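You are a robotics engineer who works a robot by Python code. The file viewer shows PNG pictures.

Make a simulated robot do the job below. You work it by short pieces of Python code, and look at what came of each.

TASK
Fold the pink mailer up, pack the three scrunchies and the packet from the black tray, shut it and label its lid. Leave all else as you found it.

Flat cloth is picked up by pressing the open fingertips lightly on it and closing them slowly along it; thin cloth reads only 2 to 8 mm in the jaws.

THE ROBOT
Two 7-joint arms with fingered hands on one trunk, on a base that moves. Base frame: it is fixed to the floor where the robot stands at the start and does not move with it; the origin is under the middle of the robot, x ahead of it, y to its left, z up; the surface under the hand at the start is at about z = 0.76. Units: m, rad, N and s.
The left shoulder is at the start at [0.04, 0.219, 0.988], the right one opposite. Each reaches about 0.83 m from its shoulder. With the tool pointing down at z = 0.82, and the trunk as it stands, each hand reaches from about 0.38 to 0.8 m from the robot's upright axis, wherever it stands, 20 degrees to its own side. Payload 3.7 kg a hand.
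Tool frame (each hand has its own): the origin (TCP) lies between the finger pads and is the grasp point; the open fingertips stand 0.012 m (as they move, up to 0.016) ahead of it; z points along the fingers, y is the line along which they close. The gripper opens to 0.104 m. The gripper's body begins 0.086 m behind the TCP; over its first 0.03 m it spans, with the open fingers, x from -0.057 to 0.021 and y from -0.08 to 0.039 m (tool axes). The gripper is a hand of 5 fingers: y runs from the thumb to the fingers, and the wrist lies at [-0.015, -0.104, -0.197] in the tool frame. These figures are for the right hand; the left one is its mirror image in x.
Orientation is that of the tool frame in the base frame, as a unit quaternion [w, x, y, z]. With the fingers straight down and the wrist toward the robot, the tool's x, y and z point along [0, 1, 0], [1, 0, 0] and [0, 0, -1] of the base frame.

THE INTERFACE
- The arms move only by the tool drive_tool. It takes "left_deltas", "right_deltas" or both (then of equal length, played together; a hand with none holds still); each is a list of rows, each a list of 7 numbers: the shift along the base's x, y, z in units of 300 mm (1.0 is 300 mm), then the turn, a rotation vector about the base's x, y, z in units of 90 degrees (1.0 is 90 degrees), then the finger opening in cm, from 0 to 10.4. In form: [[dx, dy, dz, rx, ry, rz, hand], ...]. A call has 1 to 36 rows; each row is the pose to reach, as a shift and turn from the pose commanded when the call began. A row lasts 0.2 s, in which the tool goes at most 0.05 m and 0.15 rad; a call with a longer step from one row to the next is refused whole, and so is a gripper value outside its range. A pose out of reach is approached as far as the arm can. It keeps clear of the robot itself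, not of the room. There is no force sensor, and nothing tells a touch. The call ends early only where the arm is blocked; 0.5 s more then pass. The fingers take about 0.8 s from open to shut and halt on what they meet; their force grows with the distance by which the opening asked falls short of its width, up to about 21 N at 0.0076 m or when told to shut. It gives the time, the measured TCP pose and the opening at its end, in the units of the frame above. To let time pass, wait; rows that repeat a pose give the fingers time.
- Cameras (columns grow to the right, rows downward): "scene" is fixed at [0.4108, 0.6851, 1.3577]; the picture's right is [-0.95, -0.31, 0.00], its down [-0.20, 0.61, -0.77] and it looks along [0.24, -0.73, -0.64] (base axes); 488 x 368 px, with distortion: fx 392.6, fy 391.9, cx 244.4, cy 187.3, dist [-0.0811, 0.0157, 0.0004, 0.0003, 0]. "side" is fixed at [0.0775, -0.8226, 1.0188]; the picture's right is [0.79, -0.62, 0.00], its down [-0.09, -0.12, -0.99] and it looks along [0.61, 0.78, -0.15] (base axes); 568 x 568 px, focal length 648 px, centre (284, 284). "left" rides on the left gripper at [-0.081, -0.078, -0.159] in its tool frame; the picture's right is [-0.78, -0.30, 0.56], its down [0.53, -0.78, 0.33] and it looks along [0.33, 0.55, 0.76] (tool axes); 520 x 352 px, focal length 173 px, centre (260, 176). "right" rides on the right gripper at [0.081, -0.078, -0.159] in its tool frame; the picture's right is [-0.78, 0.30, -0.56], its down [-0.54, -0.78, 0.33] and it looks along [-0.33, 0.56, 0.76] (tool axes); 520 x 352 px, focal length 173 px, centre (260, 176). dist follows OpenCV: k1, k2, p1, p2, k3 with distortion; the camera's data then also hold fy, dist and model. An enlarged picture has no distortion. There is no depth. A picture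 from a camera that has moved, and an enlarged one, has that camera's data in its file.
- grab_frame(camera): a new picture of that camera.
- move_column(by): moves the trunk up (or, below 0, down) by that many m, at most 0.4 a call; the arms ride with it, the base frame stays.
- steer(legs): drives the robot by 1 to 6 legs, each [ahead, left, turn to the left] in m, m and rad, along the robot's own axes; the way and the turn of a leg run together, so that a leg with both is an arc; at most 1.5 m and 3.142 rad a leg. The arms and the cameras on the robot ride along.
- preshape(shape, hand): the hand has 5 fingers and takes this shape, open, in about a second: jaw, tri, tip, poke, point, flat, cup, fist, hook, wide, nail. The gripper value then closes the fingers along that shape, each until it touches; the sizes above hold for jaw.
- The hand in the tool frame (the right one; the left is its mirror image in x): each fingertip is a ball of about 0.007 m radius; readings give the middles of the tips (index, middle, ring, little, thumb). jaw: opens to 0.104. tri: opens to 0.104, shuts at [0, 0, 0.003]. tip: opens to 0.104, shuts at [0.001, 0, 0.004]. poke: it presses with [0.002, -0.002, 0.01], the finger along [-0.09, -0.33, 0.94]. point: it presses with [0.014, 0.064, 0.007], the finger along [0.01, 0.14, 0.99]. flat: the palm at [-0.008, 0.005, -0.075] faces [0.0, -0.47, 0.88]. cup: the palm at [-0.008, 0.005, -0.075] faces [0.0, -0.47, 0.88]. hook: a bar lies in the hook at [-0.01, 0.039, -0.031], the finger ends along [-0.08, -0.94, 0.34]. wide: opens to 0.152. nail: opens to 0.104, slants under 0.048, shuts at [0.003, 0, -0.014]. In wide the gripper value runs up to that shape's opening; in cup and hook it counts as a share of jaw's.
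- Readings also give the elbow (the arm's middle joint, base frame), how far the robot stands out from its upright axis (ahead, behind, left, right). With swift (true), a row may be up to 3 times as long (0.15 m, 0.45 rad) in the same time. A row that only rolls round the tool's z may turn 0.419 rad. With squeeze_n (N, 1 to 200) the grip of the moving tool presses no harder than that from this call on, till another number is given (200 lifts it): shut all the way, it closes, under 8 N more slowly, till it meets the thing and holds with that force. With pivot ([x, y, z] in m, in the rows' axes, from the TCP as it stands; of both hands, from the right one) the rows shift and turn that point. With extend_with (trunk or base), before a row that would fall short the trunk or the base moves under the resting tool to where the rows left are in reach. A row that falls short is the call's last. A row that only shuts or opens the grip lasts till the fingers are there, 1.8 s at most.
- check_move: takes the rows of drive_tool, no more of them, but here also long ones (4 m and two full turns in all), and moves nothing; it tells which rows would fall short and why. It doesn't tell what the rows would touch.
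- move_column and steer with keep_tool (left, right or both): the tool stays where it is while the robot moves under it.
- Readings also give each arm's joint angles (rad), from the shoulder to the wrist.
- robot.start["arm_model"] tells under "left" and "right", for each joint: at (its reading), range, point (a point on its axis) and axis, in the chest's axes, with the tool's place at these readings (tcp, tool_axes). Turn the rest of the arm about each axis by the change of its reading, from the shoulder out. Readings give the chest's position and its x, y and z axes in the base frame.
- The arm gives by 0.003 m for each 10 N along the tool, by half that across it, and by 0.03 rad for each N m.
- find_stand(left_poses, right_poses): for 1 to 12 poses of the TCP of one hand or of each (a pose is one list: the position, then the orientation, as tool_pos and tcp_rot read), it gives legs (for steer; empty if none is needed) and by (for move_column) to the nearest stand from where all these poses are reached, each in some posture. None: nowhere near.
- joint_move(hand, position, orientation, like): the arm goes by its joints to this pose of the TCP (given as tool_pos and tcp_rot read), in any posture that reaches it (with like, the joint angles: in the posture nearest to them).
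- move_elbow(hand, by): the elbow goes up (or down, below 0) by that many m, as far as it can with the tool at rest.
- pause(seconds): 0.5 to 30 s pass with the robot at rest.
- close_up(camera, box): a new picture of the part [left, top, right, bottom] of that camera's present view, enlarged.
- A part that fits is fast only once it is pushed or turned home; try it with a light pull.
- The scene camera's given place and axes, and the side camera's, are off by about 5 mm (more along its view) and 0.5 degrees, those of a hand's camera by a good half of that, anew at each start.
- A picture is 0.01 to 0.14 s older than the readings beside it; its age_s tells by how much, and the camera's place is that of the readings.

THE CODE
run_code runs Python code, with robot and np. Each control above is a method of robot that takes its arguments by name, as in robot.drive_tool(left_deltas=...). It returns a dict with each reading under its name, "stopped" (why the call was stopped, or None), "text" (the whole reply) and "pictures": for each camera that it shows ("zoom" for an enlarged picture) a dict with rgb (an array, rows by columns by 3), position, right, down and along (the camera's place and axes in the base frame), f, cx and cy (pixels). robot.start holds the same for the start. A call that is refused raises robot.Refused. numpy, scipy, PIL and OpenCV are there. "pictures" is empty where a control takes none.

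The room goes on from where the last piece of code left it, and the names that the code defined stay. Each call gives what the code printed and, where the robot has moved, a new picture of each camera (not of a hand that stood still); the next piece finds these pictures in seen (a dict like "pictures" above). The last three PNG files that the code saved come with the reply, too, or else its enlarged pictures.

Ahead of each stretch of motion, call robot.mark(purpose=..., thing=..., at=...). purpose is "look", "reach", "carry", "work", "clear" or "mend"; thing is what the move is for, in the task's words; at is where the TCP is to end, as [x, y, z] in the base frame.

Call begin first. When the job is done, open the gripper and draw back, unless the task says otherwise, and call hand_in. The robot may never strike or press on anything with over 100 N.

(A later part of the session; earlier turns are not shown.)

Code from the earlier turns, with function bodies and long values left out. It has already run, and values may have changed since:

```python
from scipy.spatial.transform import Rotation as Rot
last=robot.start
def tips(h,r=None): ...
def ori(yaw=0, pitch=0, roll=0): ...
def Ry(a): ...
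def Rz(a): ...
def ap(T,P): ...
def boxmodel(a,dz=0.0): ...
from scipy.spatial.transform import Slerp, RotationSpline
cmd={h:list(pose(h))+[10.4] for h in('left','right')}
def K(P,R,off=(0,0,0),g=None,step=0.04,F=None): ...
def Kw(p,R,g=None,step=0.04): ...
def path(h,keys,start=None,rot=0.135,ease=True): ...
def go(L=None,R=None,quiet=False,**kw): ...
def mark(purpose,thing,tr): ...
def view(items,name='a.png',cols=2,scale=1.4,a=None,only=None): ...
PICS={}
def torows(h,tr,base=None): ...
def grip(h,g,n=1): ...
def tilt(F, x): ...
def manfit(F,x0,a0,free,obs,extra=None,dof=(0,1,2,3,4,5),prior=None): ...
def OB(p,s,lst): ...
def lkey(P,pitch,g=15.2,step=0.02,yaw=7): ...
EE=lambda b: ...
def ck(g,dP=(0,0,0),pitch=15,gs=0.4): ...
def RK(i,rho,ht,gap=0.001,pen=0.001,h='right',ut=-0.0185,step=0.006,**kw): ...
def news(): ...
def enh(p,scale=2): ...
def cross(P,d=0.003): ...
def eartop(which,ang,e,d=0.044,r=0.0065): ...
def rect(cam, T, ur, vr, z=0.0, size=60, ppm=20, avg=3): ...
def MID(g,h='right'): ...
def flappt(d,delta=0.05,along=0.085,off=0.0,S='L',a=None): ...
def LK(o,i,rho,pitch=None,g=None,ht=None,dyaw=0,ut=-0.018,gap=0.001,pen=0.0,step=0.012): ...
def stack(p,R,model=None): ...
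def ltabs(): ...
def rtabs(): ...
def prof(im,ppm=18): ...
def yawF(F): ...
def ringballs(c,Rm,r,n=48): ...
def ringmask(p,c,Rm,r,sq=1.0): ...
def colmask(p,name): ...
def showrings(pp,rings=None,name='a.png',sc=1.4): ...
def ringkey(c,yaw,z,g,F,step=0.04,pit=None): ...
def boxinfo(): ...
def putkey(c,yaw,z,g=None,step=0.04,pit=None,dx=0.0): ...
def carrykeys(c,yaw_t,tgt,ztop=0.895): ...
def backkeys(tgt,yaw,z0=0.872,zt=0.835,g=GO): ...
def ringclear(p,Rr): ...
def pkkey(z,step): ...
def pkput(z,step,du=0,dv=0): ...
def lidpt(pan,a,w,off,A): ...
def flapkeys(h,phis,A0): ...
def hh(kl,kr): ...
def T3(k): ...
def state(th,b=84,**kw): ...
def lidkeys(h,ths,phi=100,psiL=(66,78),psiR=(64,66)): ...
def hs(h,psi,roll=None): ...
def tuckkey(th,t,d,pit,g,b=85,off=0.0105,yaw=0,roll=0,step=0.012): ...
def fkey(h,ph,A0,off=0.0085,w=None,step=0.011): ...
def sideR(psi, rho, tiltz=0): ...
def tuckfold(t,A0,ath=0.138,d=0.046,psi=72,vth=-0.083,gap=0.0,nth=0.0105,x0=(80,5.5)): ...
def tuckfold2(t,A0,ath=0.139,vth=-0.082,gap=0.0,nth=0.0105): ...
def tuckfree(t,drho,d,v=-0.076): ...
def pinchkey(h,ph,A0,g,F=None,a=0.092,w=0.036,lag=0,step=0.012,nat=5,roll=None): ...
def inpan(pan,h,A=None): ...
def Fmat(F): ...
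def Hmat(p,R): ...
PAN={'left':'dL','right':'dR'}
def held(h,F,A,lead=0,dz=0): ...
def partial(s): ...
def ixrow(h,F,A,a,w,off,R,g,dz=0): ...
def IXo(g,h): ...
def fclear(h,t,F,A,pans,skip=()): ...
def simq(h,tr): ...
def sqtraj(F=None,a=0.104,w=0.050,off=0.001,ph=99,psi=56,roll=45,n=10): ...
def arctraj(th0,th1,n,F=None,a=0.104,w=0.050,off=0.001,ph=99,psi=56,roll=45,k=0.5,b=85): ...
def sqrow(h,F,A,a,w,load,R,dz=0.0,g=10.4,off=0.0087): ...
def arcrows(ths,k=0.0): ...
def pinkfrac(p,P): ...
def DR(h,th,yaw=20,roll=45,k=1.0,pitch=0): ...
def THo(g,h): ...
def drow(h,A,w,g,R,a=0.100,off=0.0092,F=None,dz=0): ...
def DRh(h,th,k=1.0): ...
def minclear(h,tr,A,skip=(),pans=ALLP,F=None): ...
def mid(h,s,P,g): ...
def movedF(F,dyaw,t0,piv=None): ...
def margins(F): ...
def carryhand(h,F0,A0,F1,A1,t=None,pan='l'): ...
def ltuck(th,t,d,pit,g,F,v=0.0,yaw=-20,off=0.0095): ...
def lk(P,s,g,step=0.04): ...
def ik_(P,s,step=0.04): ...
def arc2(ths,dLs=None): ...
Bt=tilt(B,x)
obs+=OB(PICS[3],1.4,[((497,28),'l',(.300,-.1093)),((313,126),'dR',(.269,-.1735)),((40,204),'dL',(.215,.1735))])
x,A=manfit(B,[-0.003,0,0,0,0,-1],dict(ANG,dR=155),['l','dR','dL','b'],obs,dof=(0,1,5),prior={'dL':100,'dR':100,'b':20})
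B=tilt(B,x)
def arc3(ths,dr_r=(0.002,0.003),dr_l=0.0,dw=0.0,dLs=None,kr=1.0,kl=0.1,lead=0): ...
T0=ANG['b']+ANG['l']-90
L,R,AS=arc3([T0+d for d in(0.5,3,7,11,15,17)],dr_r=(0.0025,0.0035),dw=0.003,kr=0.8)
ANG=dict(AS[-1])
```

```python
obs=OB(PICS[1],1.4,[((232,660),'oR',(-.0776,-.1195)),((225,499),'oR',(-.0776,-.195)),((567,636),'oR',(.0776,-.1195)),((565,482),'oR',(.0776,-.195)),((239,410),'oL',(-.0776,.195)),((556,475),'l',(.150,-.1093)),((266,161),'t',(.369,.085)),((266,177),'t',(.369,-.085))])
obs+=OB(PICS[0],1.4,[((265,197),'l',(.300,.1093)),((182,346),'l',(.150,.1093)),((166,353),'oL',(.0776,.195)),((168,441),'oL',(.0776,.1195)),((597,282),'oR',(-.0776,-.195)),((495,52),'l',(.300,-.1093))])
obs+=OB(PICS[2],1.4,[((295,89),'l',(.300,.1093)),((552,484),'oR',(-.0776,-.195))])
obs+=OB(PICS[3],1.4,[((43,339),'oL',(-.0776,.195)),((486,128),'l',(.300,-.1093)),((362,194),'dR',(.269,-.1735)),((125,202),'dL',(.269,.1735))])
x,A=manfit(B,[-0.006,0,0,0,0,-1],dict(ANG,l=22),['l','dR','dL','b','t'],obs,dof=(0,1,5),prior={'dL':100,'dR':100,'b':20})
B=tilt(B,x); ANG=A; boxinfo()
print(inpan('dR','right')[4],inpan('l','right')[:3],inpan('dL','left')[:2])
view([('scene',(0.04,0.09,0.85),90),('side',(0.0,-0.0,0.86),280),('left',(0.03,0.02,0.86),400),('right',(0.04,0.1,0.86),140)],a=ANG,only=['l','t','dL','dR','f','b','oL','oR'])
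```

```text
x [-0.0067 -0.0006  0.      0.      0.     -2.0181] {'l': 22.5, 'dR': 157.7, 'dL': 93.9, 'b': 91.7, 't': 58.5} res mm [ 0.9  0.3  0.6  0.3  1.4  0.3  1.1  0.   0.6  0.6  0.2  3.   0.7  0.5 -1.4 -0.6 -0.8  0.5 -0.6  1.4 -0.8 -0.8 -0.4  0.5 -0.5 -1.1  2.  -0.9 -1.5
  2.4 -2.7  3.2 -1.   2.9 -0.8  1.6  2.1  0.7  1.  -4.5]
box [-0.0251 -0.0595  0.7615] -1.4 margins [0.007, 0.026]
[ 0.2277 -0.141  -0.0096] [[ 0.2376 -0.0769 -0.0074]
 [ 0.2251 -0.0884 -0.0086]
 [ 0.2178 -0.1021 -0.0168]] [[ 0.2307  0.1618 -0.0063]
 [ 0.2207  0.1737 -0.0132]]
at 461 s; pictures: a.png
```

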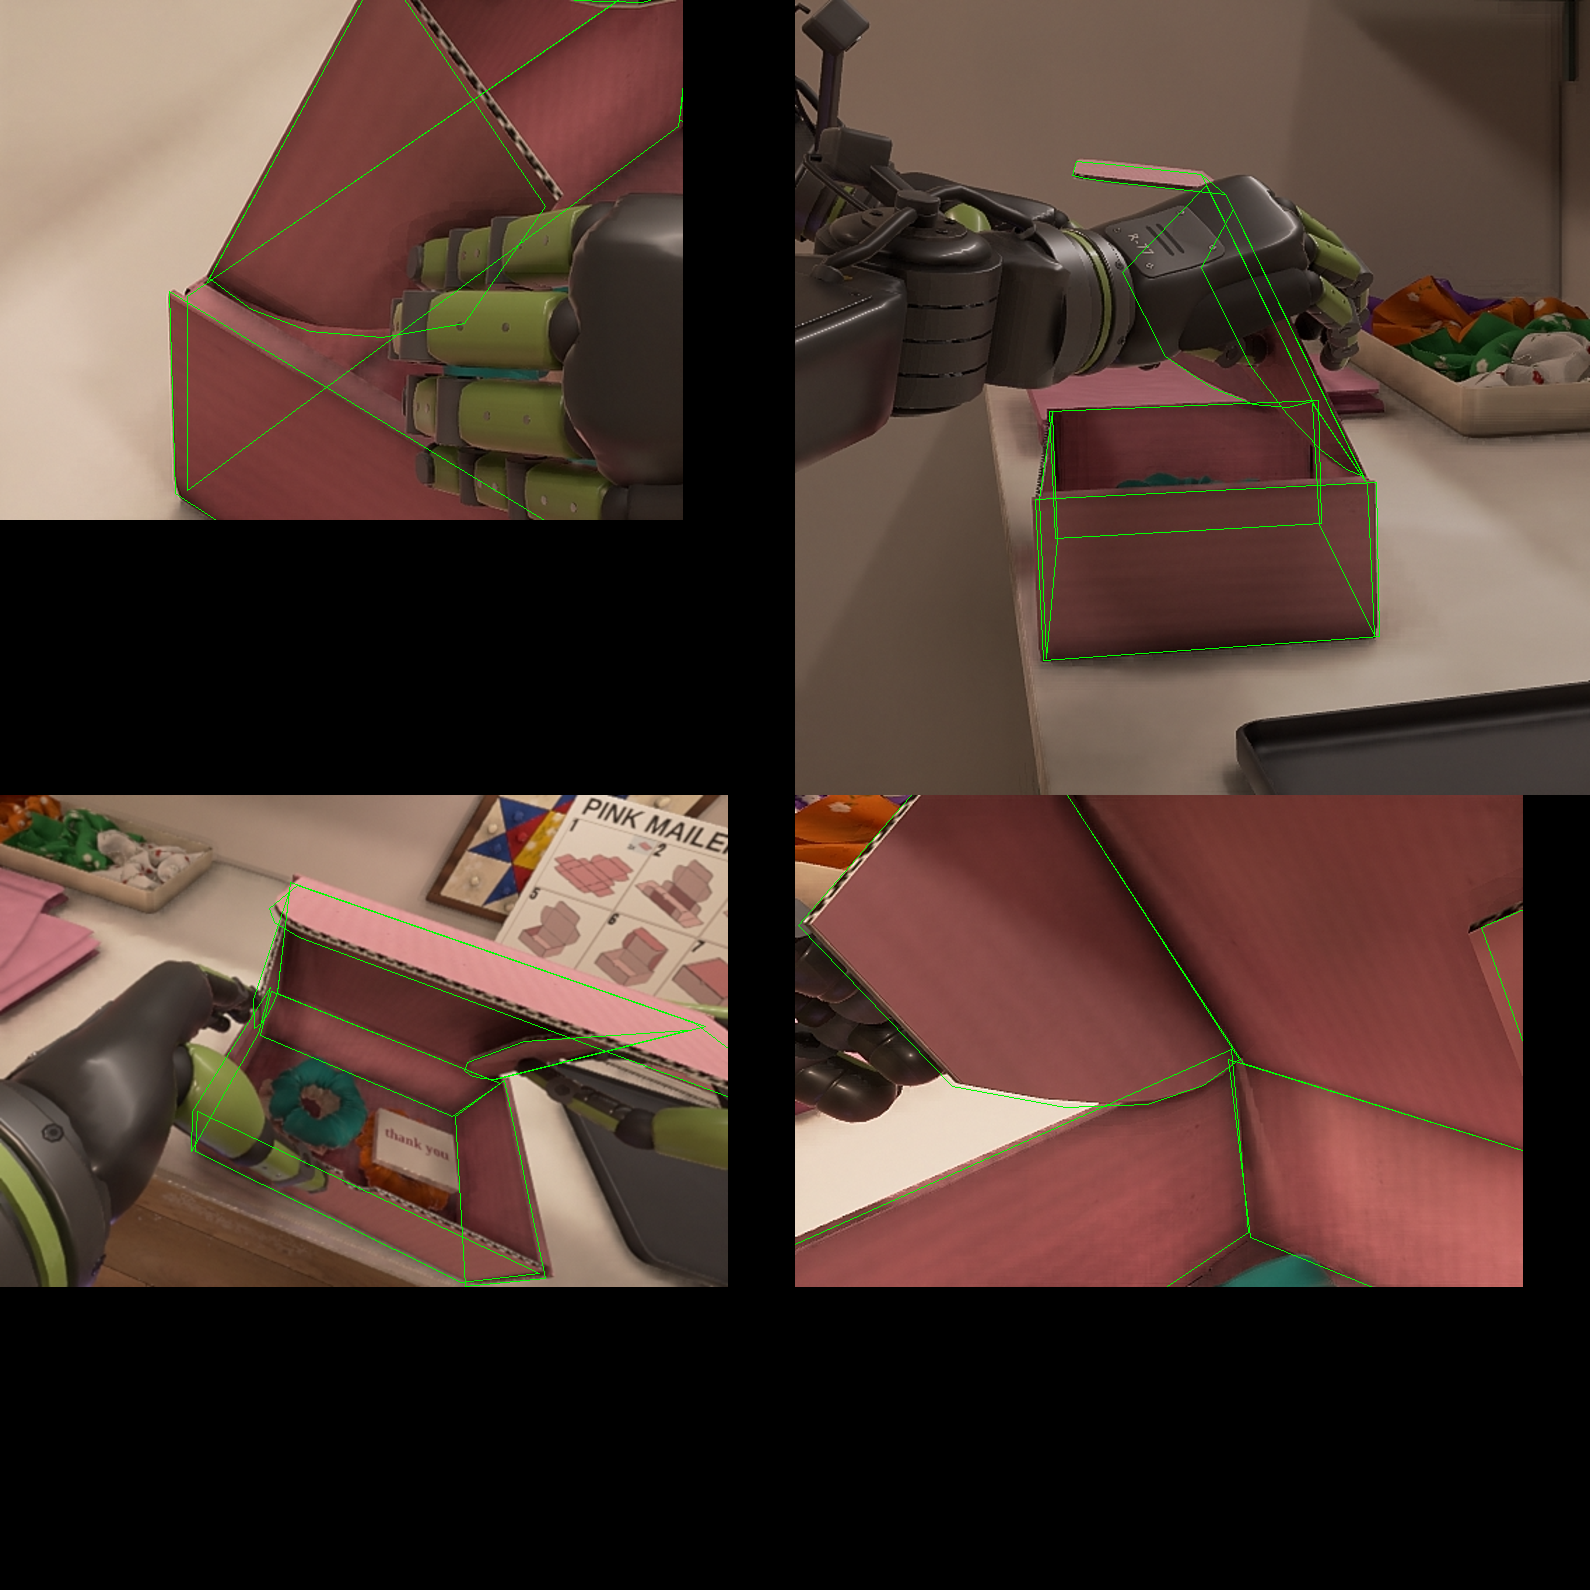

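```python
T0=ANG['b']+ANG['l']-90
for kr in(0.3,0.6):
    L,R,AS=arc3([T0+d for d in(2,6,10,14,18,20,26,30)],dr_r=(0.001,0.002),dw=0.006,kr=kr,kl=0.0)
    print(kr,[round(A['b']+A['l']-90) for A in AS]);print([minclear('left',[t],A,skip=('ix','ix2'),pans=['oL','iL','f','t'])[0] for t,A in zip(L,AS)]);print([minclear('right',[t],A,pans=['oR','iR','f','t'])[0] for t,A in zip(R,AS)])
    print([minclear('right',[t],A,pans=['oR','iR','f'])[0] for t,A in zip(R,AS)])
    for h,T in(('left',L),('right',R)):
        Q,E=simq(h,T); print(h,np.round(Q[:,3],2),np.round(Q[:,5],2),np.round(Q[:,4],2),round(E,4))
print(np.round(B.l(tips('left')),3),np.round(B.l(tips('right')),3))
```

```text
0.3 [26, 30, 34, 38, 42, 44, 50, 54]
[('oL', 17.6, 'ring'), ('oL', 12.7, 'ring'), ('oL', 8.1, 'ring'), ('oL', 4.4, 'ring'), ('oL', 1.8, 'mid'), ('oL', -1.2, 'mid'), ('oL', -8.6, 'mid'), ('oL', -8.7, 'mid')]
[('t', 18.9, 'palm'), ('t', 20.0, 'palm'), ('t', 21.3, 'palm'), ('t', 22.9, 'palm'), ('t', 24.7, 'palm'), ('t', 25.5, 'palm'), ('iR', 20.0, 'th3'), ('iR', 14.4, 'th3')]
[('iR', 48.4, 'th3'), ('iR', 44.4, 'th3'), ('iR', 40.0, 'th3'), ('iR', 35.4, 'th3'), ('iR', 30.5, 'th3'), ('iR', 28.0, 'th3'), ('iR', 20.0, 'th3'), ('iR', 14.4, 'th3')]
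left [2.33 2.33 2.33 2.32 2.32 2.32 2.3  2.29] [-1.24 -1.23 -1.23 -1.22 -1.21 -1.21 -1.19 -1.18] [0.15 0.12 0.1  0.08 0.06 0.05 0.02 0.  ] 0.0
right [2.11 2.12 2.12 2.12 2.12 2.11 2.1  2.09] [-0.5  -0.48 -0.47 -0.45 -0.43 -0.42 -0.38 -0.34] [-0.38 -0.43 -0.48 -0.54 -0.59 -0.61 -0.7  -0.76] 0.0
0.6 [26, 30, 34, 38, 42, 44, 50, 54]
[('oL', 17.6, 'ring'), ('oL', 12.7, 'ring'), ('oL', 8.1, 'ring'), ('oL', 4.4, 'ring'), ('oL', 1.8, 'mid'), ('oL', -1.2, 'mid'), ('oL', -8.6, 'mid'), ('oL', -8.7, 'mid')]
[('t', 18.7, 'palm'), ('t', 19.3, 'palm'), ('t', 19.9, 'palm'), ('t', 20.7, 'palm'), ('t', 21.5, 'palm'), ('t', 22.0, 'palm'), ('iR', 14.3, 'th3'), ('iR', 7.9, 'th3')]
[('iR', 48.0, 'th3'), ('iR', 43.0, 'th3'), ('iR', 37.8, 'th3'), ('iR', 32.3, 'th3'), ('iR', 26.5, 'th3'), ('iR', 23.5, 'th3'), ('iR', 14.3, 'th3'), ('iR', 7.9, 'th3')]
left [2.33 2.33 2.33 2.32 2.32 2.32 2.3  2.29] [-1.24 -1.23 -1.23 -1.22 -1.21 -1.21 -1.19 -1.18] [0.15 0.12 0.1  0.08 0.06 0.05 0.02 0.  ] 0.0
right [2.11 2.11 2.1  2.1  2.09 2.08 2.05 2.03] [-0.49 -0.46 -0.43 -0.39 -0.34 -0.31 -0.19 -0.08] [-0.4  -0.49 -0.58 -0.67 -0.77 -0.81 -0.97 -1.08] 0.0
[[-0.007  0.112  0.887]
 [-0.015  0.118  0.873]
 [-0.022  0.131  0.863]
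 [-0.04   0.147  0.866]
 [-0.102  0.038  0.876]] [[ 0.045 -0.077  0.918]
 [ 0.051 -0.088  0.907]
 [ 0.061 -0.102  0.904]
 [ 0.059 -0.122  0.897]
 [ 0.023 -0.084  0.898]]
at 461 s; pictures: none, as the robot has not moved
```

```python
ds=[2,6,10,14,18,22,25,27]
L,R,AS=arc3([T0+d for d in ds],dr_r=(0.001,0.002),dw=0.008,kr=0.35,kl=0.0)
L=L[:4]
p,Rl,g=L[-1]
def sh(d,yaw): return [p+B.R@np.array(d),B.R@Rz(yaw)@B.R.T@Rl,10.4]
L+=[sh((-0.002,0.010,0.001),0),sh((-0.006,0.028,0.012),-5),sh((-0.012,0.048,0.035),-12),sh((-0.016,0.058,0.058),-18)]
print([minclear('left',[t],A,pans=['oL','iL','f','t','l','dL'])[0] for t,A in zip(L[3:],AS[3:])])
mark('work','lid of the pink mailer',R)
ok=go(L=L,R=R); ANG=dict(AS[-1],dL=90)
print(last['right_fingertips'],last['left_fingertips'])
print(inpan('dR','right')[4],inpan('l','right')[:3])
view([('scene',(0.0,0,0.86),200),('side',(0.0,-0.0,0.86),280),('left',(0.0,0.02,0.86),400),('right',(0.0,-0.0,0.86),400)],a=ANG,only=['l','t','dL','dR','f','b','oL','oR'])
```

```text
[('dL', -4.8, 'ix'), ('dL', 4.8, 'ix'), ('dL', 17.6, 'ix'), ('t', 21.7, 'th2'), ('t', 25.0, 'th')]
  >> left joints allow a turn about the tool's z of: [6.283, -1.92]
  >> right joints allow a turn about the tool's z of: [2.443, -4.712]
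left tcp [-0.0817  0.1348  0.9184] err mm [-2.2 -1.9 -0.8] rot [ 0.001  0.002 -0.003] w 0.0968 q [ 1.16  1.23 -1.37  2.3   0.64 -0.65  1.86] elb [-0.46  0.44  1.05]
right tcp [ 0.0068 -0.0849  0.8826] err mm [-1.8 -0.5  3.1] rot [-0.    -0.001  0.   ] w 0.0125 q [ 0.18  0.79 -0.66  2.1  -0.81 -0.37  1.99] elb [-0.31 -0.49  0.87]
[[0.006, 0.0128, 0.0036], [-0.0109, 0.0146, 0.0043], [-0.0272, 0.0186, -0.0001], [-0.0431, 0.0112, -0.012], [0.0012, -0.0131, 0.0027]] [[-0.0056, 0.0537, 0.0041], [0.011, 0.0583, 0.0044], [0.0286, 0.06, 0.0007], [0.0425, 0.0569, -0.0186], [-0.0003, -0.0598, 0.0014]]
[ 0.2315 -0.1409 -0.007 ] [[ 0.2334 -0.0776 -0.0073]
 [ 0.2201 -0.0882 -0.009 ]
 [ 0.2106 -0.102  -0.0133]]
at 465 s; pictures: scene, right, left, side, a.png
```

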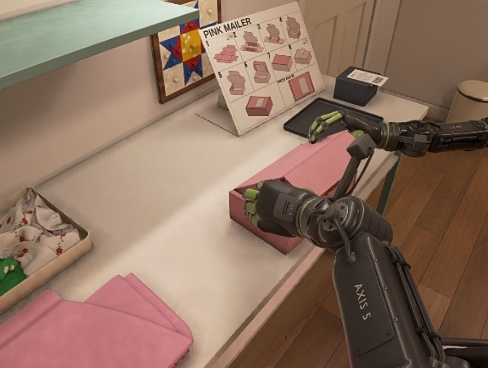

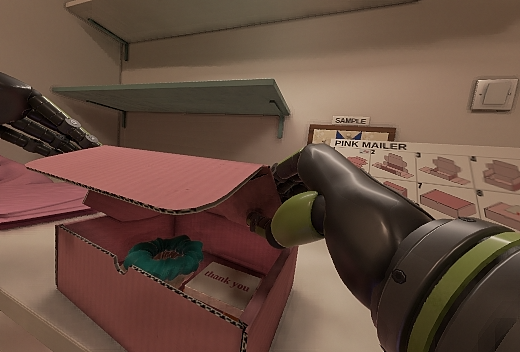

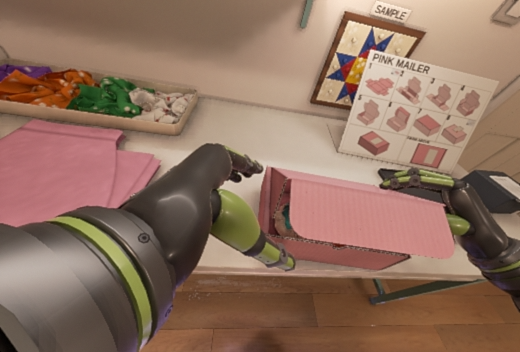

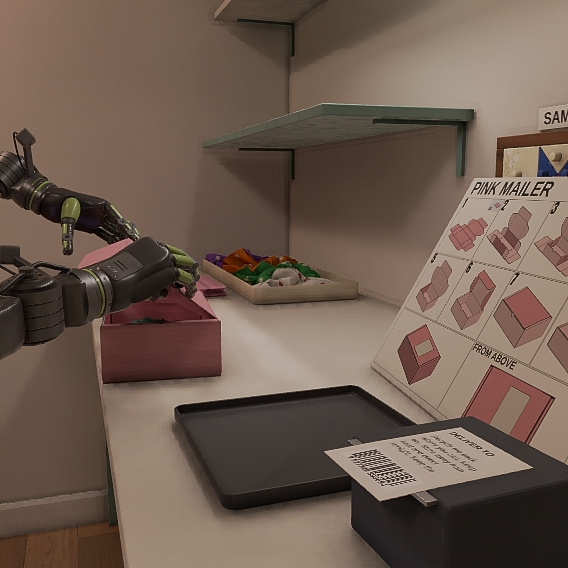

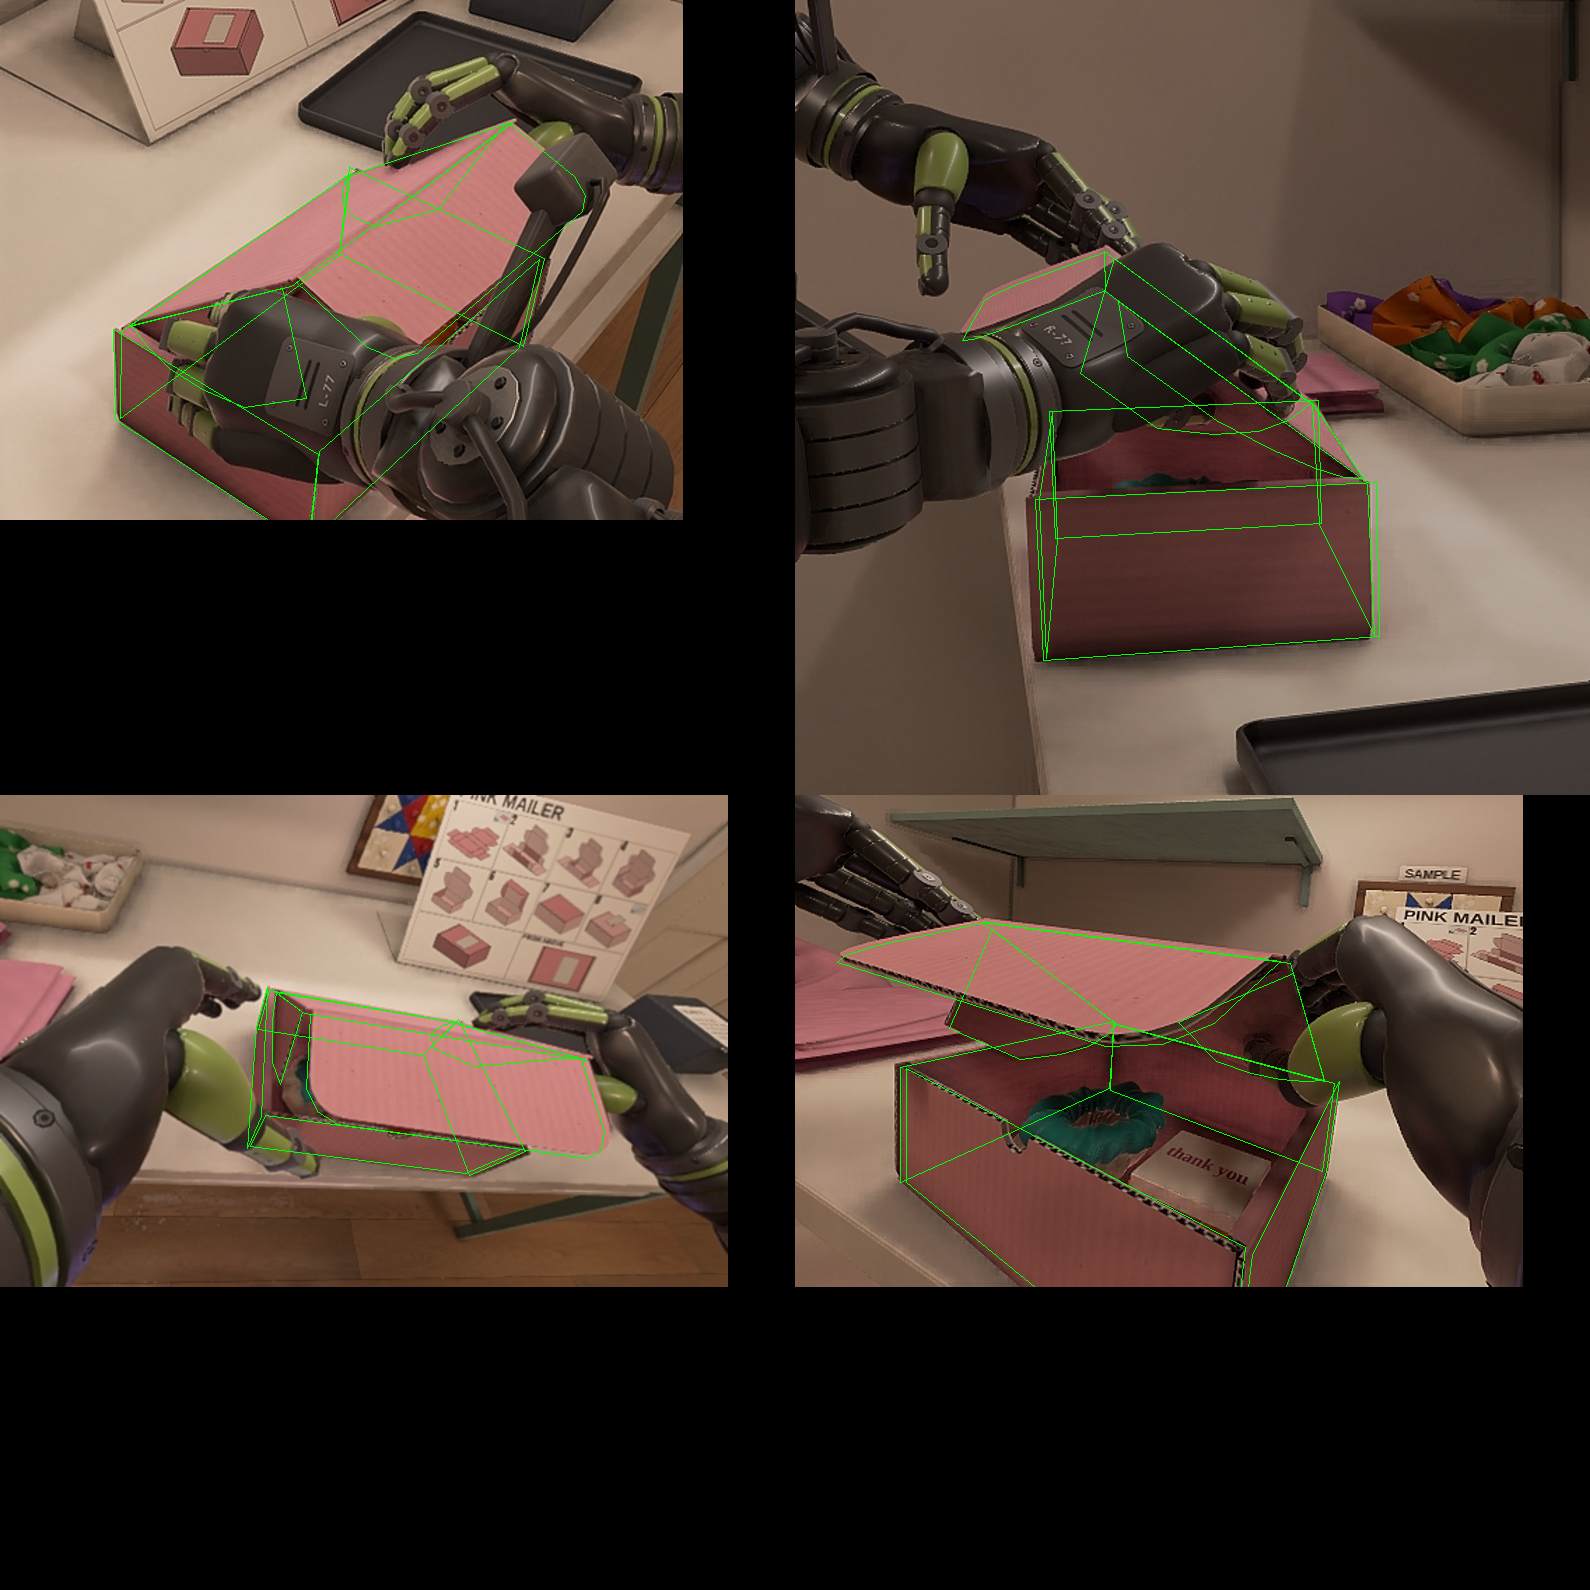

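```python
obs=OB(PICS[1],1.4,[((241,660),'oR',(-.0776,-.1195)),((234,499),'oR',(-.0776,-.195)),((576,637),'oR',(.0776,-.1195)),((574,482),'oR',(.0776,-.195)),((565,479),'l',(.150,-.1093)),((190,298),'t',(.369,.085)),((167,338),'t',(.369,-.085)),((310,249),'l',(.300,.1093))])
obs+=OB(PICS[0],1.4,[((296,281),'l',(.300,.1093)),((127,327),'l',(.150,.1093)),((116,331),'oL',(.0776,.195)),((118,418),'oL',(.0776,.1195)),((548,259),'oR',(-.0776,-.195)),((513,121),'l',(.300,-.1093))])
obs+=OB(PICS[2],1.4,[((268,195),'oL',(.0776,.195)),((249,352),'oL',(-.0776,.1195)),((528,358),'oR',(-.0776,-.195)),((592,262),'l',(.300,-.1093))])
obs+=OB(PICS[3],1.4,[((102,271),'oL',(-.0776,.195)),((105,385),'oL',(-.0776,.1195)),((152,228),'dL',(.269,.1735)),((45,163),'t',(.369,.085))])
x,A=manfit(B,[-0.002,0,0,0,0,0],dict(ANG),['l','dL','b','t'],obs,dof=(0,1,5),prior={'dL':100,'dR':100,'b':20})
B=tilt(B,x); ANG=A; boxinfo(); T0=ANG['b']+ANG['l']-90; print(T0)
print(inpan('dR','right')[4],inpan('l','right')[:3])
def stA(th,**kw): A=dict(ANG); A['l']=th+90-A['b']; A.update(kw); return A
VL=0.015; YL=-8
def ltk(th,t,d,pit,g,off=0.0095,yaw=None,v=None):
    A=stA(th,t=t); P=ap(boxmodel(A)['t'][0],[0.300+d,VL if v is None else v,-off])
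    return T3(K(P,ori(YL if yaw is None else yaw,pit,0),THo(g,'left'),g=g)),A
GT=4.6
for th,t,d,pit in((T0,58.5,0.044,18),(T0,75,0.043,21),(T0,90,0.042,24),(T0,105,0.041,25),(T0,114,0.040,25),(60,114,0.04,35),(67,114,0.04,42)):
    k,A=ltk(th,t,d,pit,GT); Ti=np.linalg.inv(boxmodel(A)['l'][0])
    print(round(th),t,np.round(ap(Ti,B.l(k[0]+k[1]@IXo(GT,'left'))),4),fclear('left',k,B,A,['l','t','f'],('th',)),hh(k,cmd['right']),np.round(simq('left',[cmd['left'],k])[0][-1],2),'tip',np.round(ap(boxmodel(A)['t'][0],[0.369,0,0]),4))
```

```text
x [-0.0017 -0.0004  0.      0.      0.     -0.3796] {'l': 48.7, 'dL': 87.3, 'b': 91.6, 't': 59.9} res mm [ 0.7  0.4  0.4  0.4  1.5  0.3  1.2  0.3  0.5  1.4  0.7 -0.5  0.  -0.4  0.5 -0.7 -3.   0.6  2.7 -0.6 -0.4 -1.  -0.1  0.9 -0.2  0.5  1.4 -1.2  0.6
 -2.2 -1.7  2.  -0.7  1.5 -1.2  2.1  0.6  1.3 -1.   2.1 -0.3  0.6  0.1  0.5]
box [-0.0268 -0.0598  0.7615] -1.8 margins [0.005, 0.025]
50.22101635432017
[ 0.2295 -0.1413 -0.0069] [[ 0.2319 -0.0771 -0.0072]
 [ 0.2186 -0.0876 -0.0092]
 [ 0.2091 -0.1014 -0.0137]]
50 58.5 [ 0.2999  0.0012 -0.0163] {'l': (6.8, 'ix'), 't': (6.0, 'th2'), 'f': (86.4, 'th2')} (90, 'ix', 'ix2') [ 1.5   0.56 -1.52  2.26  0.59 -1.4   1.39] tip [-0.1067  0.      0.9093]
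50 75 [ 0.2917  0.0013 -0.0114] {'l': (1.9, 'ix'), 't': (4.6, 'ix'), 'f': (73.9, 'th2')} (85, 'ix', 'ix2') [ 1.44  0.56 -1.54  2.27  0.47 -1.39  1.41] tip [-0.0977  0.      0.8917]
50 90 [ 0.2836  0.0015 -0.0099] {'l': (0.5, 'ix'), 't': (5.7, 'th2'), 'f': (64.1, 'th2')} (81, 'ix', 'ix2') [ 1.39  0.57 -1.55  2.27  0.36 -1.38  1.42] tip [-0.0855  0.      0.8784]
50 105 [ 0.2736  0.0015 -0.0103] {'l': (0.9, 'ix'), 't': (4.9, 'th2'), 'f': (57.0, 'th2')} (75, 'ix', 'ix') [ 1.37  0.57 -1.56  2.24  0.32 -1.35  1.42] tip [-0.0702  0.      0.8688]
50 114 [ 0.2675  0.0015 -0.012 ] {'l': (2.5, 'ix'), 't': (4.2, 'th2'), 'f': (55.0, 'th2')} (73, 'ix', 'ix') [ 1.37  0.56 -1.56  2.22  0.31 -1.33  1.42] tip [-0.0601  0.      0.865 ]
60 114 [ 0.2678  0.0022 -0.0123] {'l': (2.8, 'ix'), 't': (4.2, 'th2'), 'f': (29.5, 'th2')} (74, 'ix', 'ix') [ 1.18  0.6  -1.6   2.28 -0.08 -1.34  1.47] tip [-0.0631  0.      0.8419]
67 114 [ 0.2678  0.0029 -0.0125] {'l': (3.0, 'ix'), 't': (4.2, 'th2'), 'f': (11.2, 'th2')} (77, 'ix', 'ix') [ 1.03  0.62 -1.61  2.27 -0.36 -1.3   1.5 ] tip [-0.0629  0.      0.8251]
at 465 s; pictures: none, as the robot has not moved
```

```python
VL=0.0; YL=-5
def lclamp(th,t,d,af=0.122,press=0.001,offt=0.0095,g=None):
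    A=stA(th,t=t); M=boxmodel(A)
    Pt=ap(M['t'][0],[0.300+d,VL,-offt]); Pf=ap(M['l'][0],[0.150+af,VL,-(0.0087-press)])
    dv=Pf-Pt; pit=np.degrees(np.arctan2(dv[2],dv[0])); D=np.hypot(dv[0],dv[2])
    g_=(D/np.cos(np.radians(YL))-0.0075-0.0068)*100 if g is None else g
    return T3(K(Pt,ori(YL,pit,0),THo(g_,'left'),g=float(g_))),A,pit
FOLD=[lclamp(T0,t,d,press=p,offt=o) for t,d,p,o in((60,0.046,0,0.0095),(70,0.045,0.001,0.009),(82,0.044,0.0015,0.0085),(93,0.043,0.0015,0.008),(102,0.042,0.0015,0.0075),(109,0.041,0.0015,0.007),(115,0.040,0.0015,0.007))]
k0=FOLD[0][0]
up=B.R@np.array([0,0,1.])
L=path('left',[Kw(B.w((-0.075,0.10,0.958)),Slerp([0,1],Rot.from_matrix([cmd['left'][1],k0[1]]))(0.45).as_matrix(),g=8.5),Kw(k0[0]+0.022*up,k0[1],g=k0[2]+0.4),Kw(k0[0]+0.004*up,k0[1],g=k0[2],step=0.015)])
print(len(L),minclear('left',L,ANG))
for k,A,pit in FOLD:
    Ti=np.linalg.inv(boxmodel(A)['l'][0])
    print(A['t'],round(k[2],2),round(pit),np.round(ap(Ti,B.l(k[0]+k[1]@IXo(k[2],'left'))),4),fclear('left',k,B,A,['l','t','f'],('th','ix','mid','ring')),hh(k,cmd['right']))
LL=L+[k for k,A,p in FOLD]
Q,E=simq('left',LL); print(np.round(Q[len(L)],2),np.round(Q[-1],2),np.round(Q.max(0),2),np.round(Q.min(0),2),round(E,4))
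print([round(float(Rot.from_matrix(b_[1]@a_[1].T).magnitude()),3) for a_,b_ in zip(LL,LL[1:])])
r=robot.check_move(left_deltas=torows('left',LL)); print(r['text'].split('\n')[0])
```

```text
9 [('t', 27.4, 'th'), ('l', 23.3, 'ix'), ('l', 19.6, 'mid'), ('l', 16.0, 'mid'), ('l', 17.4, 'ring'), ('l', 19.6, 'mid'), ('l', 18.3, 'mid'), ('l', 9.3, 'ix'), ('l', 0.9, 'ix')]
60 5.96 -3 [ 0.2729 -0.0123 -0.007 ] {'l': (3.4, 'ix2'), 't': (5.5, 'th2'), 'f': (85.2, 'th2')} (62, 'ix2', 'ix2')
70 5.59 2 [ 0.2727 -0.012  -0.006 ] {'l': (2.2, 'ix2'), 't': (4.9, 'th2'), 'f': (77.0, 'th2')} (63, 'ix2', 'ix2')
82 5.13 10 [ 0.2725 -0.0115 -0.0055] {'l': (1.5, 'ix2'), 't': (4.3, 'th2'), 'f': (68.1, 'th2')} (63, 'ix2', 'ix2')
93 4.67 17 [ 0.2724 -0.011  -0.0056] {'l': (1.3, 'ix2'), 't': (3.6, 'th2'), 'f': (61.1, 'th2')} (64, 'ix', 'ix')
102 4.24 22 [ 0.2722 -0.0105 -0.0057] {'l': (1.1, 'ix2'), 't': (3.1, 'th2'), 'f': (56.7, 'th2')} (64, 'ix', 'ix')
109 3.86 26 [ 0.2721 -0.0101 -0.0057] {'l': (1.0, 'ix2'), 't': (2.5, 'th2'), 'f': (54.5, 'th2')} (65, 'ix', 'ix')
115 3.55 30 [ 0.272  -0.0097 -0.0058] {'l': (0.9, 'ix2'), 't': (2.4, 'th2'), 'f': (53.7, 'th2')} (65, 'ix', 'ix')
[ 1.65  0.4  -1.56  1.94  1.1  -1.39  1.28] [ 1.47  0.48 -1.74  2.24  0.19 -1.42  1.63] [ 1.67  1.21 -1.38  2.29  1.13 -0.7   1.73] [ 1.25  0.4  -1.74  1.94  0.19 -1.42  1.26] 0.0
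[0.138, 0.138, 0.138, 0.138, 0.138, 0.138, 0.052, 0.0, 0.0, 0.099, 0.126, 0.121, 0.098, 0.075, 0.056]
every row is in reach
at 468 s; pictures: scene, side
```

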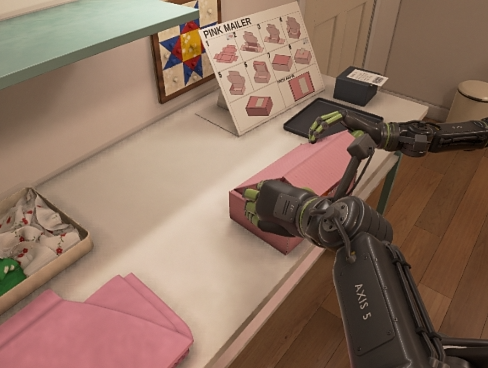

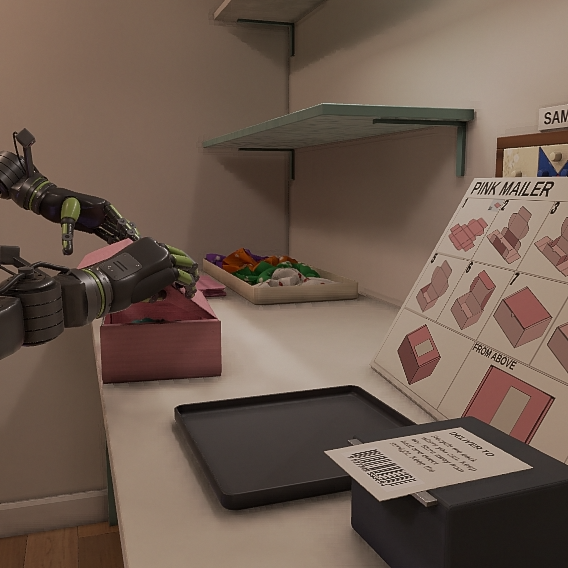

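```python
mark('work','front tuck of the pink mailer lid',LL)
ok=go(L=LL); ANG=dict(FOLD[-1][1])
print(last['right_fingertips'],last['left_fingertips'])
print(inpan('t','left')[4],inpan('l','left')[:3],inpan('l','right')[:2])
view([('scene',(-0.02,0,0.86),170),('side',(-0.02,-0.0,0.86),240),('left',(-0.04,0.0,0.86),400),('right',(-0.03,-0.0,0.86),300)],a=ANG,only=['l','t','dL','dR','f','b','oL','oR'])
```

```text
>> left joints allow a turn about the tool's z of: [3.316, -1.396]
left tcp [-0.0375 -0.0042  0.9102] err mm [ 0.1 -2.4  1. ] rot [-0.003  0.    -0.005] w 0.0321 q [ 1.52  0.47 -1.78  2.24  0.21 -1.42  1.68] elb [-0.25  0.32  1.08]
right tcp [ 0.0099 -0.084   0.8792] err mm [-0.9 -0.2 -0.3] rot [ 0.     0.005 -0.002] w 0.0112 q [ 0.17  0.78 -0.66  2.1  -0.82 -0.36  2.  ] elb [-0.3  -0.5   0.87]
[[0.0056, 0.011, 0.0042], [-0.0108, 0.0111, 0.0029], [-0.0272, 0.0186, -0.0001], [-0.043, 0.0102, -0.0122], [0.0, -0.0153, 0.003]] [[-0.0058, 0.02, 0.0025], [0.011, 0.0236, 0.0039], [0.0268, 0.0197, -0.0002], [0.0427, 0.0212, -0.0124], [-0.0005, -0.0198, 0.0021]]
[ 0.3349 -0.0033 -0.0036] [[ 0.2746 -0.0117 -0.0035]
 [ 0.2708  0.0047 -0.0074]
 [ 0.2749  0.0209 -0.0061]] [[ 0.2284 -0.0767 -0.0033]
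 [ 0.2168 -0.0884 -0.0036]]
at 472 s; pictures: scene, right, left, side, a.png
```

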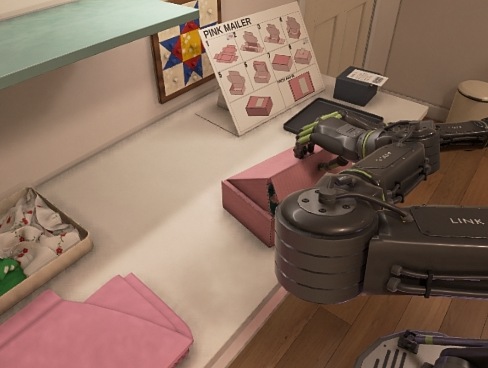

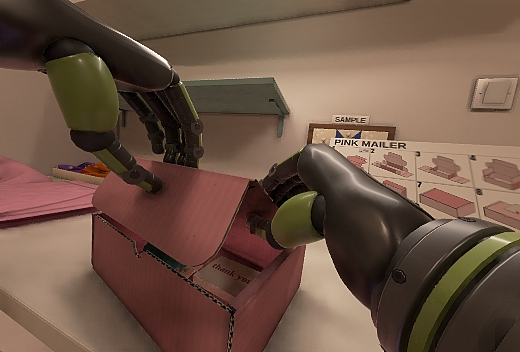

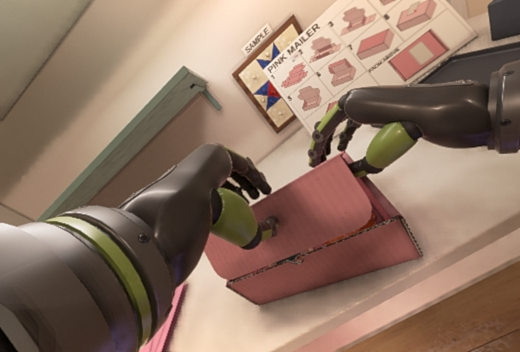

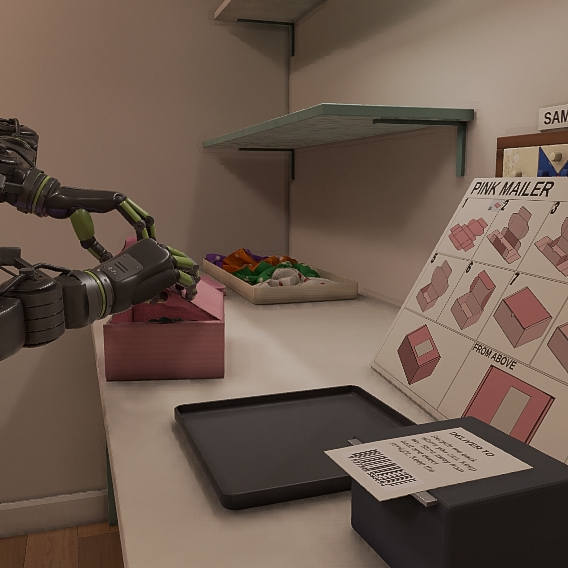

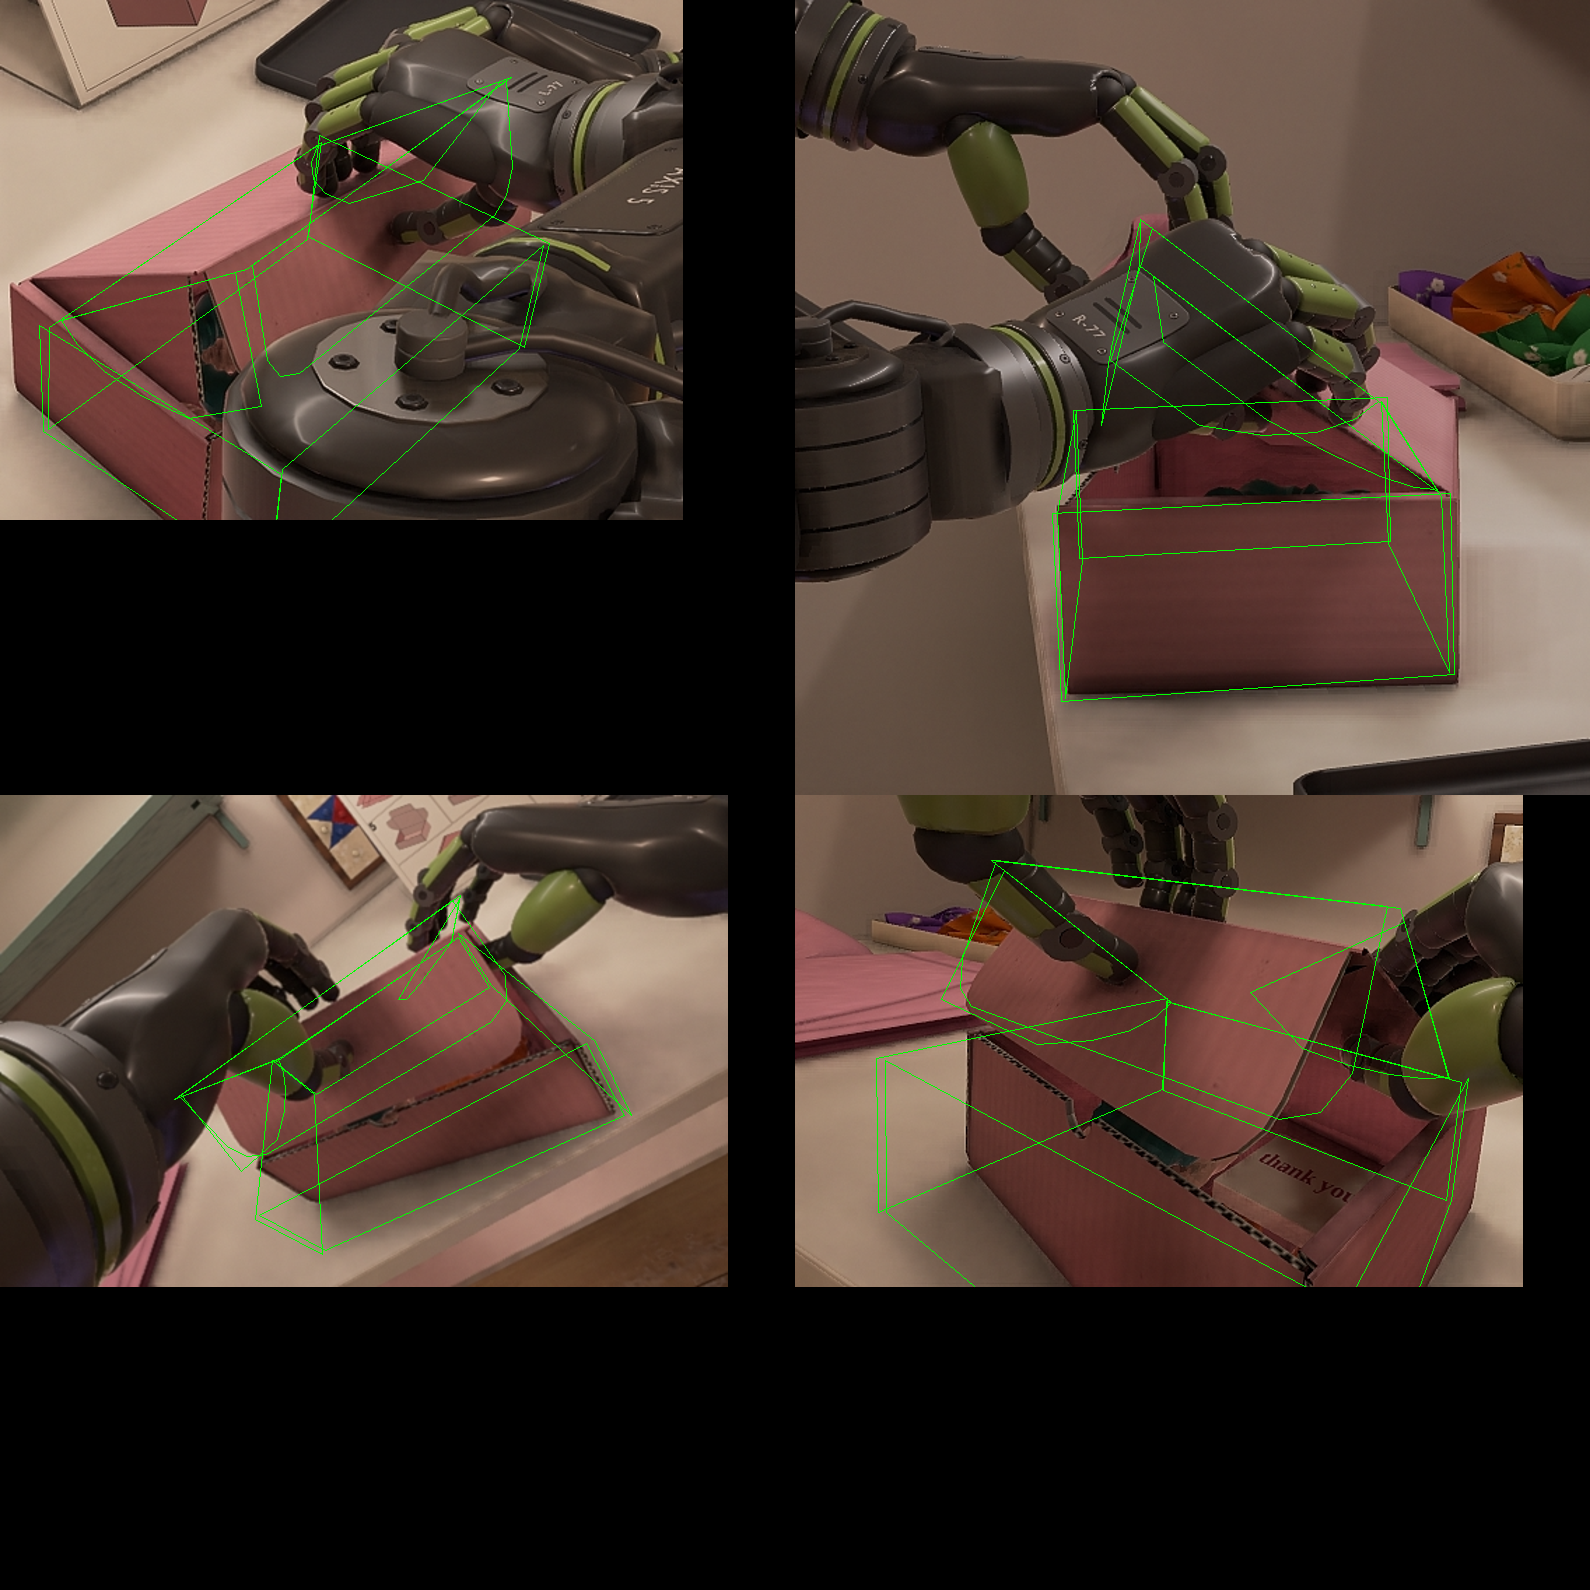

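```python
obs=OB(PICS[1],1.4,[((272,693),'oR',(-.0776,-.1195)),((264,506),'oR',(-.0776,-.195)),((661,683),'oR',(.0776,-.1195)),((661,499),'oR',(.0776,-.195)),((655,493),'l',(.150,-.1093))])
obs+=OB(PICS[0],1.4,[((191,274),'l',(.300,.1093)),((30,280),'l',(.150,.1093)),((13,284),'oL',(.0776,.195)),((17,388),'oL',(.0776,.1195)),((207,438),'oL',(-.0776,.195)),((196,403),'dL',(.269,.1735))])
obs+=OB(PICS[2],1.4,[((259,368),'oL',(-.0776,.195)),((315,404),'oL',(-.0776,.1195)),((577,245),'oR',(-.0776,-.195)),((612,319),'oR',(-.0776,-.1195)),((464,132),'l',(.300,-.1093)),((522,237),'t',(.35,-.105))])
obs+=OB(PICS[3],1.4,[((175,240),'oL',(-.0776,.195)),((175,367),'oL',(-.0776,.1195)),((525,478),'oR',(-.0776,-.195)),((571,158),'l',(.300,-.1093)),((488,310),'t',(.35,-.105)),((405,373),'t',(.369,-.085))])
x,A=manfit(B,[0.018,0,0,0,0,-8],dict(ANG,l=57,t=95),['l','dL','b','t'],obs,dof=(0,1,2,3,4,5),prior={'dL':100,'t':100,'b':20})
Bt=tilt(B,x); print([round(float(Bt.w([u,v,0.76])[2]),4) for u in(-.076,.076) for v in(-.12,.12)])
x,A=manfit(B,[0.018,0,0,0,0,-8],dict(ANG,l=57,t=95),['l','dL','b','t'],obs,dof=(0,1,5),prior={'dL':100,'t':100,'b':20})
B=tilt(B,x); ANG=A; boxinfo(); T0=ANG['b']+ANG['l']-90; print(T0,'tip',np.round(ap(boxmodel(A)['t'][0],[0.369,0,0]),4))
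print(inpan('t','left')[4],inpan('l','left')[:3],inpan('l','right')[:3],inpan('dR','right')[4])
view([('scene',(-0.02,0,0.86),170),('side',(-0.02,-0.0,0.86),240),('left',(-0.06,0.0,0.84),260),('right',(-0.05,-0.0,0.85),260)],a=ANG,only=['l','t','dL','dR','f','b','oL','oR'])
```

```text
x [ 0.0191 -0.0045  0.0006 -0.5537  0.5346 -8.6184] {'l': 56.5, 'dL': 87.6, 'b': 91.4, 't': 89.2} res mm [ 0.1 -1.7  0.7 -1.5  1.6 -0.3  1.  -0.3  0.2  1.6  1.2  1.3  1.1 -0.6 -0.2 -1.5  1.1 -1.1  0.2  1.2  0.1  0.1 -2.8  3.  -0.2  4.1 -2.7  2.2  0.8
  1.6  2.4 -0.  -1.9 -7.3  4.  -0.8  2.4  1.4 -0.9  0.7  0.8  0.1 -0.9  3.7 -2.6 -0.6]
[0.7625, 0.7602, 0.7611, 0.7588]
x [ 0.0199 -0.0034  0.      0.      0.     -8.4474] {'l': 55.3, 'dL': 86.9, 'b': 91.8, 't': 89.4} res mm [ 1.3  0.4  1.1  0.9  2.6  0.2  1.3  0.6 -0.1  2.4  1.9  0.   1.  -0.8 -0.6 -2.  -0.3 -1.5  0.3  1.8 -0.1 -0.3 -3.   3.7 -0.8  4.1 -2.4  3.6 -0.3
  2.2  3.  -0.  -1.7 -7.2  3.3 -0.6  2.4  1.  -1.2  2.6  1.1  0.6 -0.8  4.  -2.7 -0.5]
box [-0.0071 -0.0638  0.7615] -10.3 margins [0.008, 0.064]
57.12088302570663 tip [-0.0903  0.      0.8593]
[ 0.3266 -0.0107 -0.007 ] [[ 0.2884 -0.014  -0.0087]
 [ 0.2862  0.003  -0.0107]
 [ 0.2924  0.0185 -0.0087]] [[ 0.2348 -0.0731 -0.0079]
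 [ 0.222  -0.0833 -0.0077]
 [ 0.209  -0.0939 -0.0151]] [ 0.2345 -0.1422 -0.0058]
at 472 s; pictures: a.png
```

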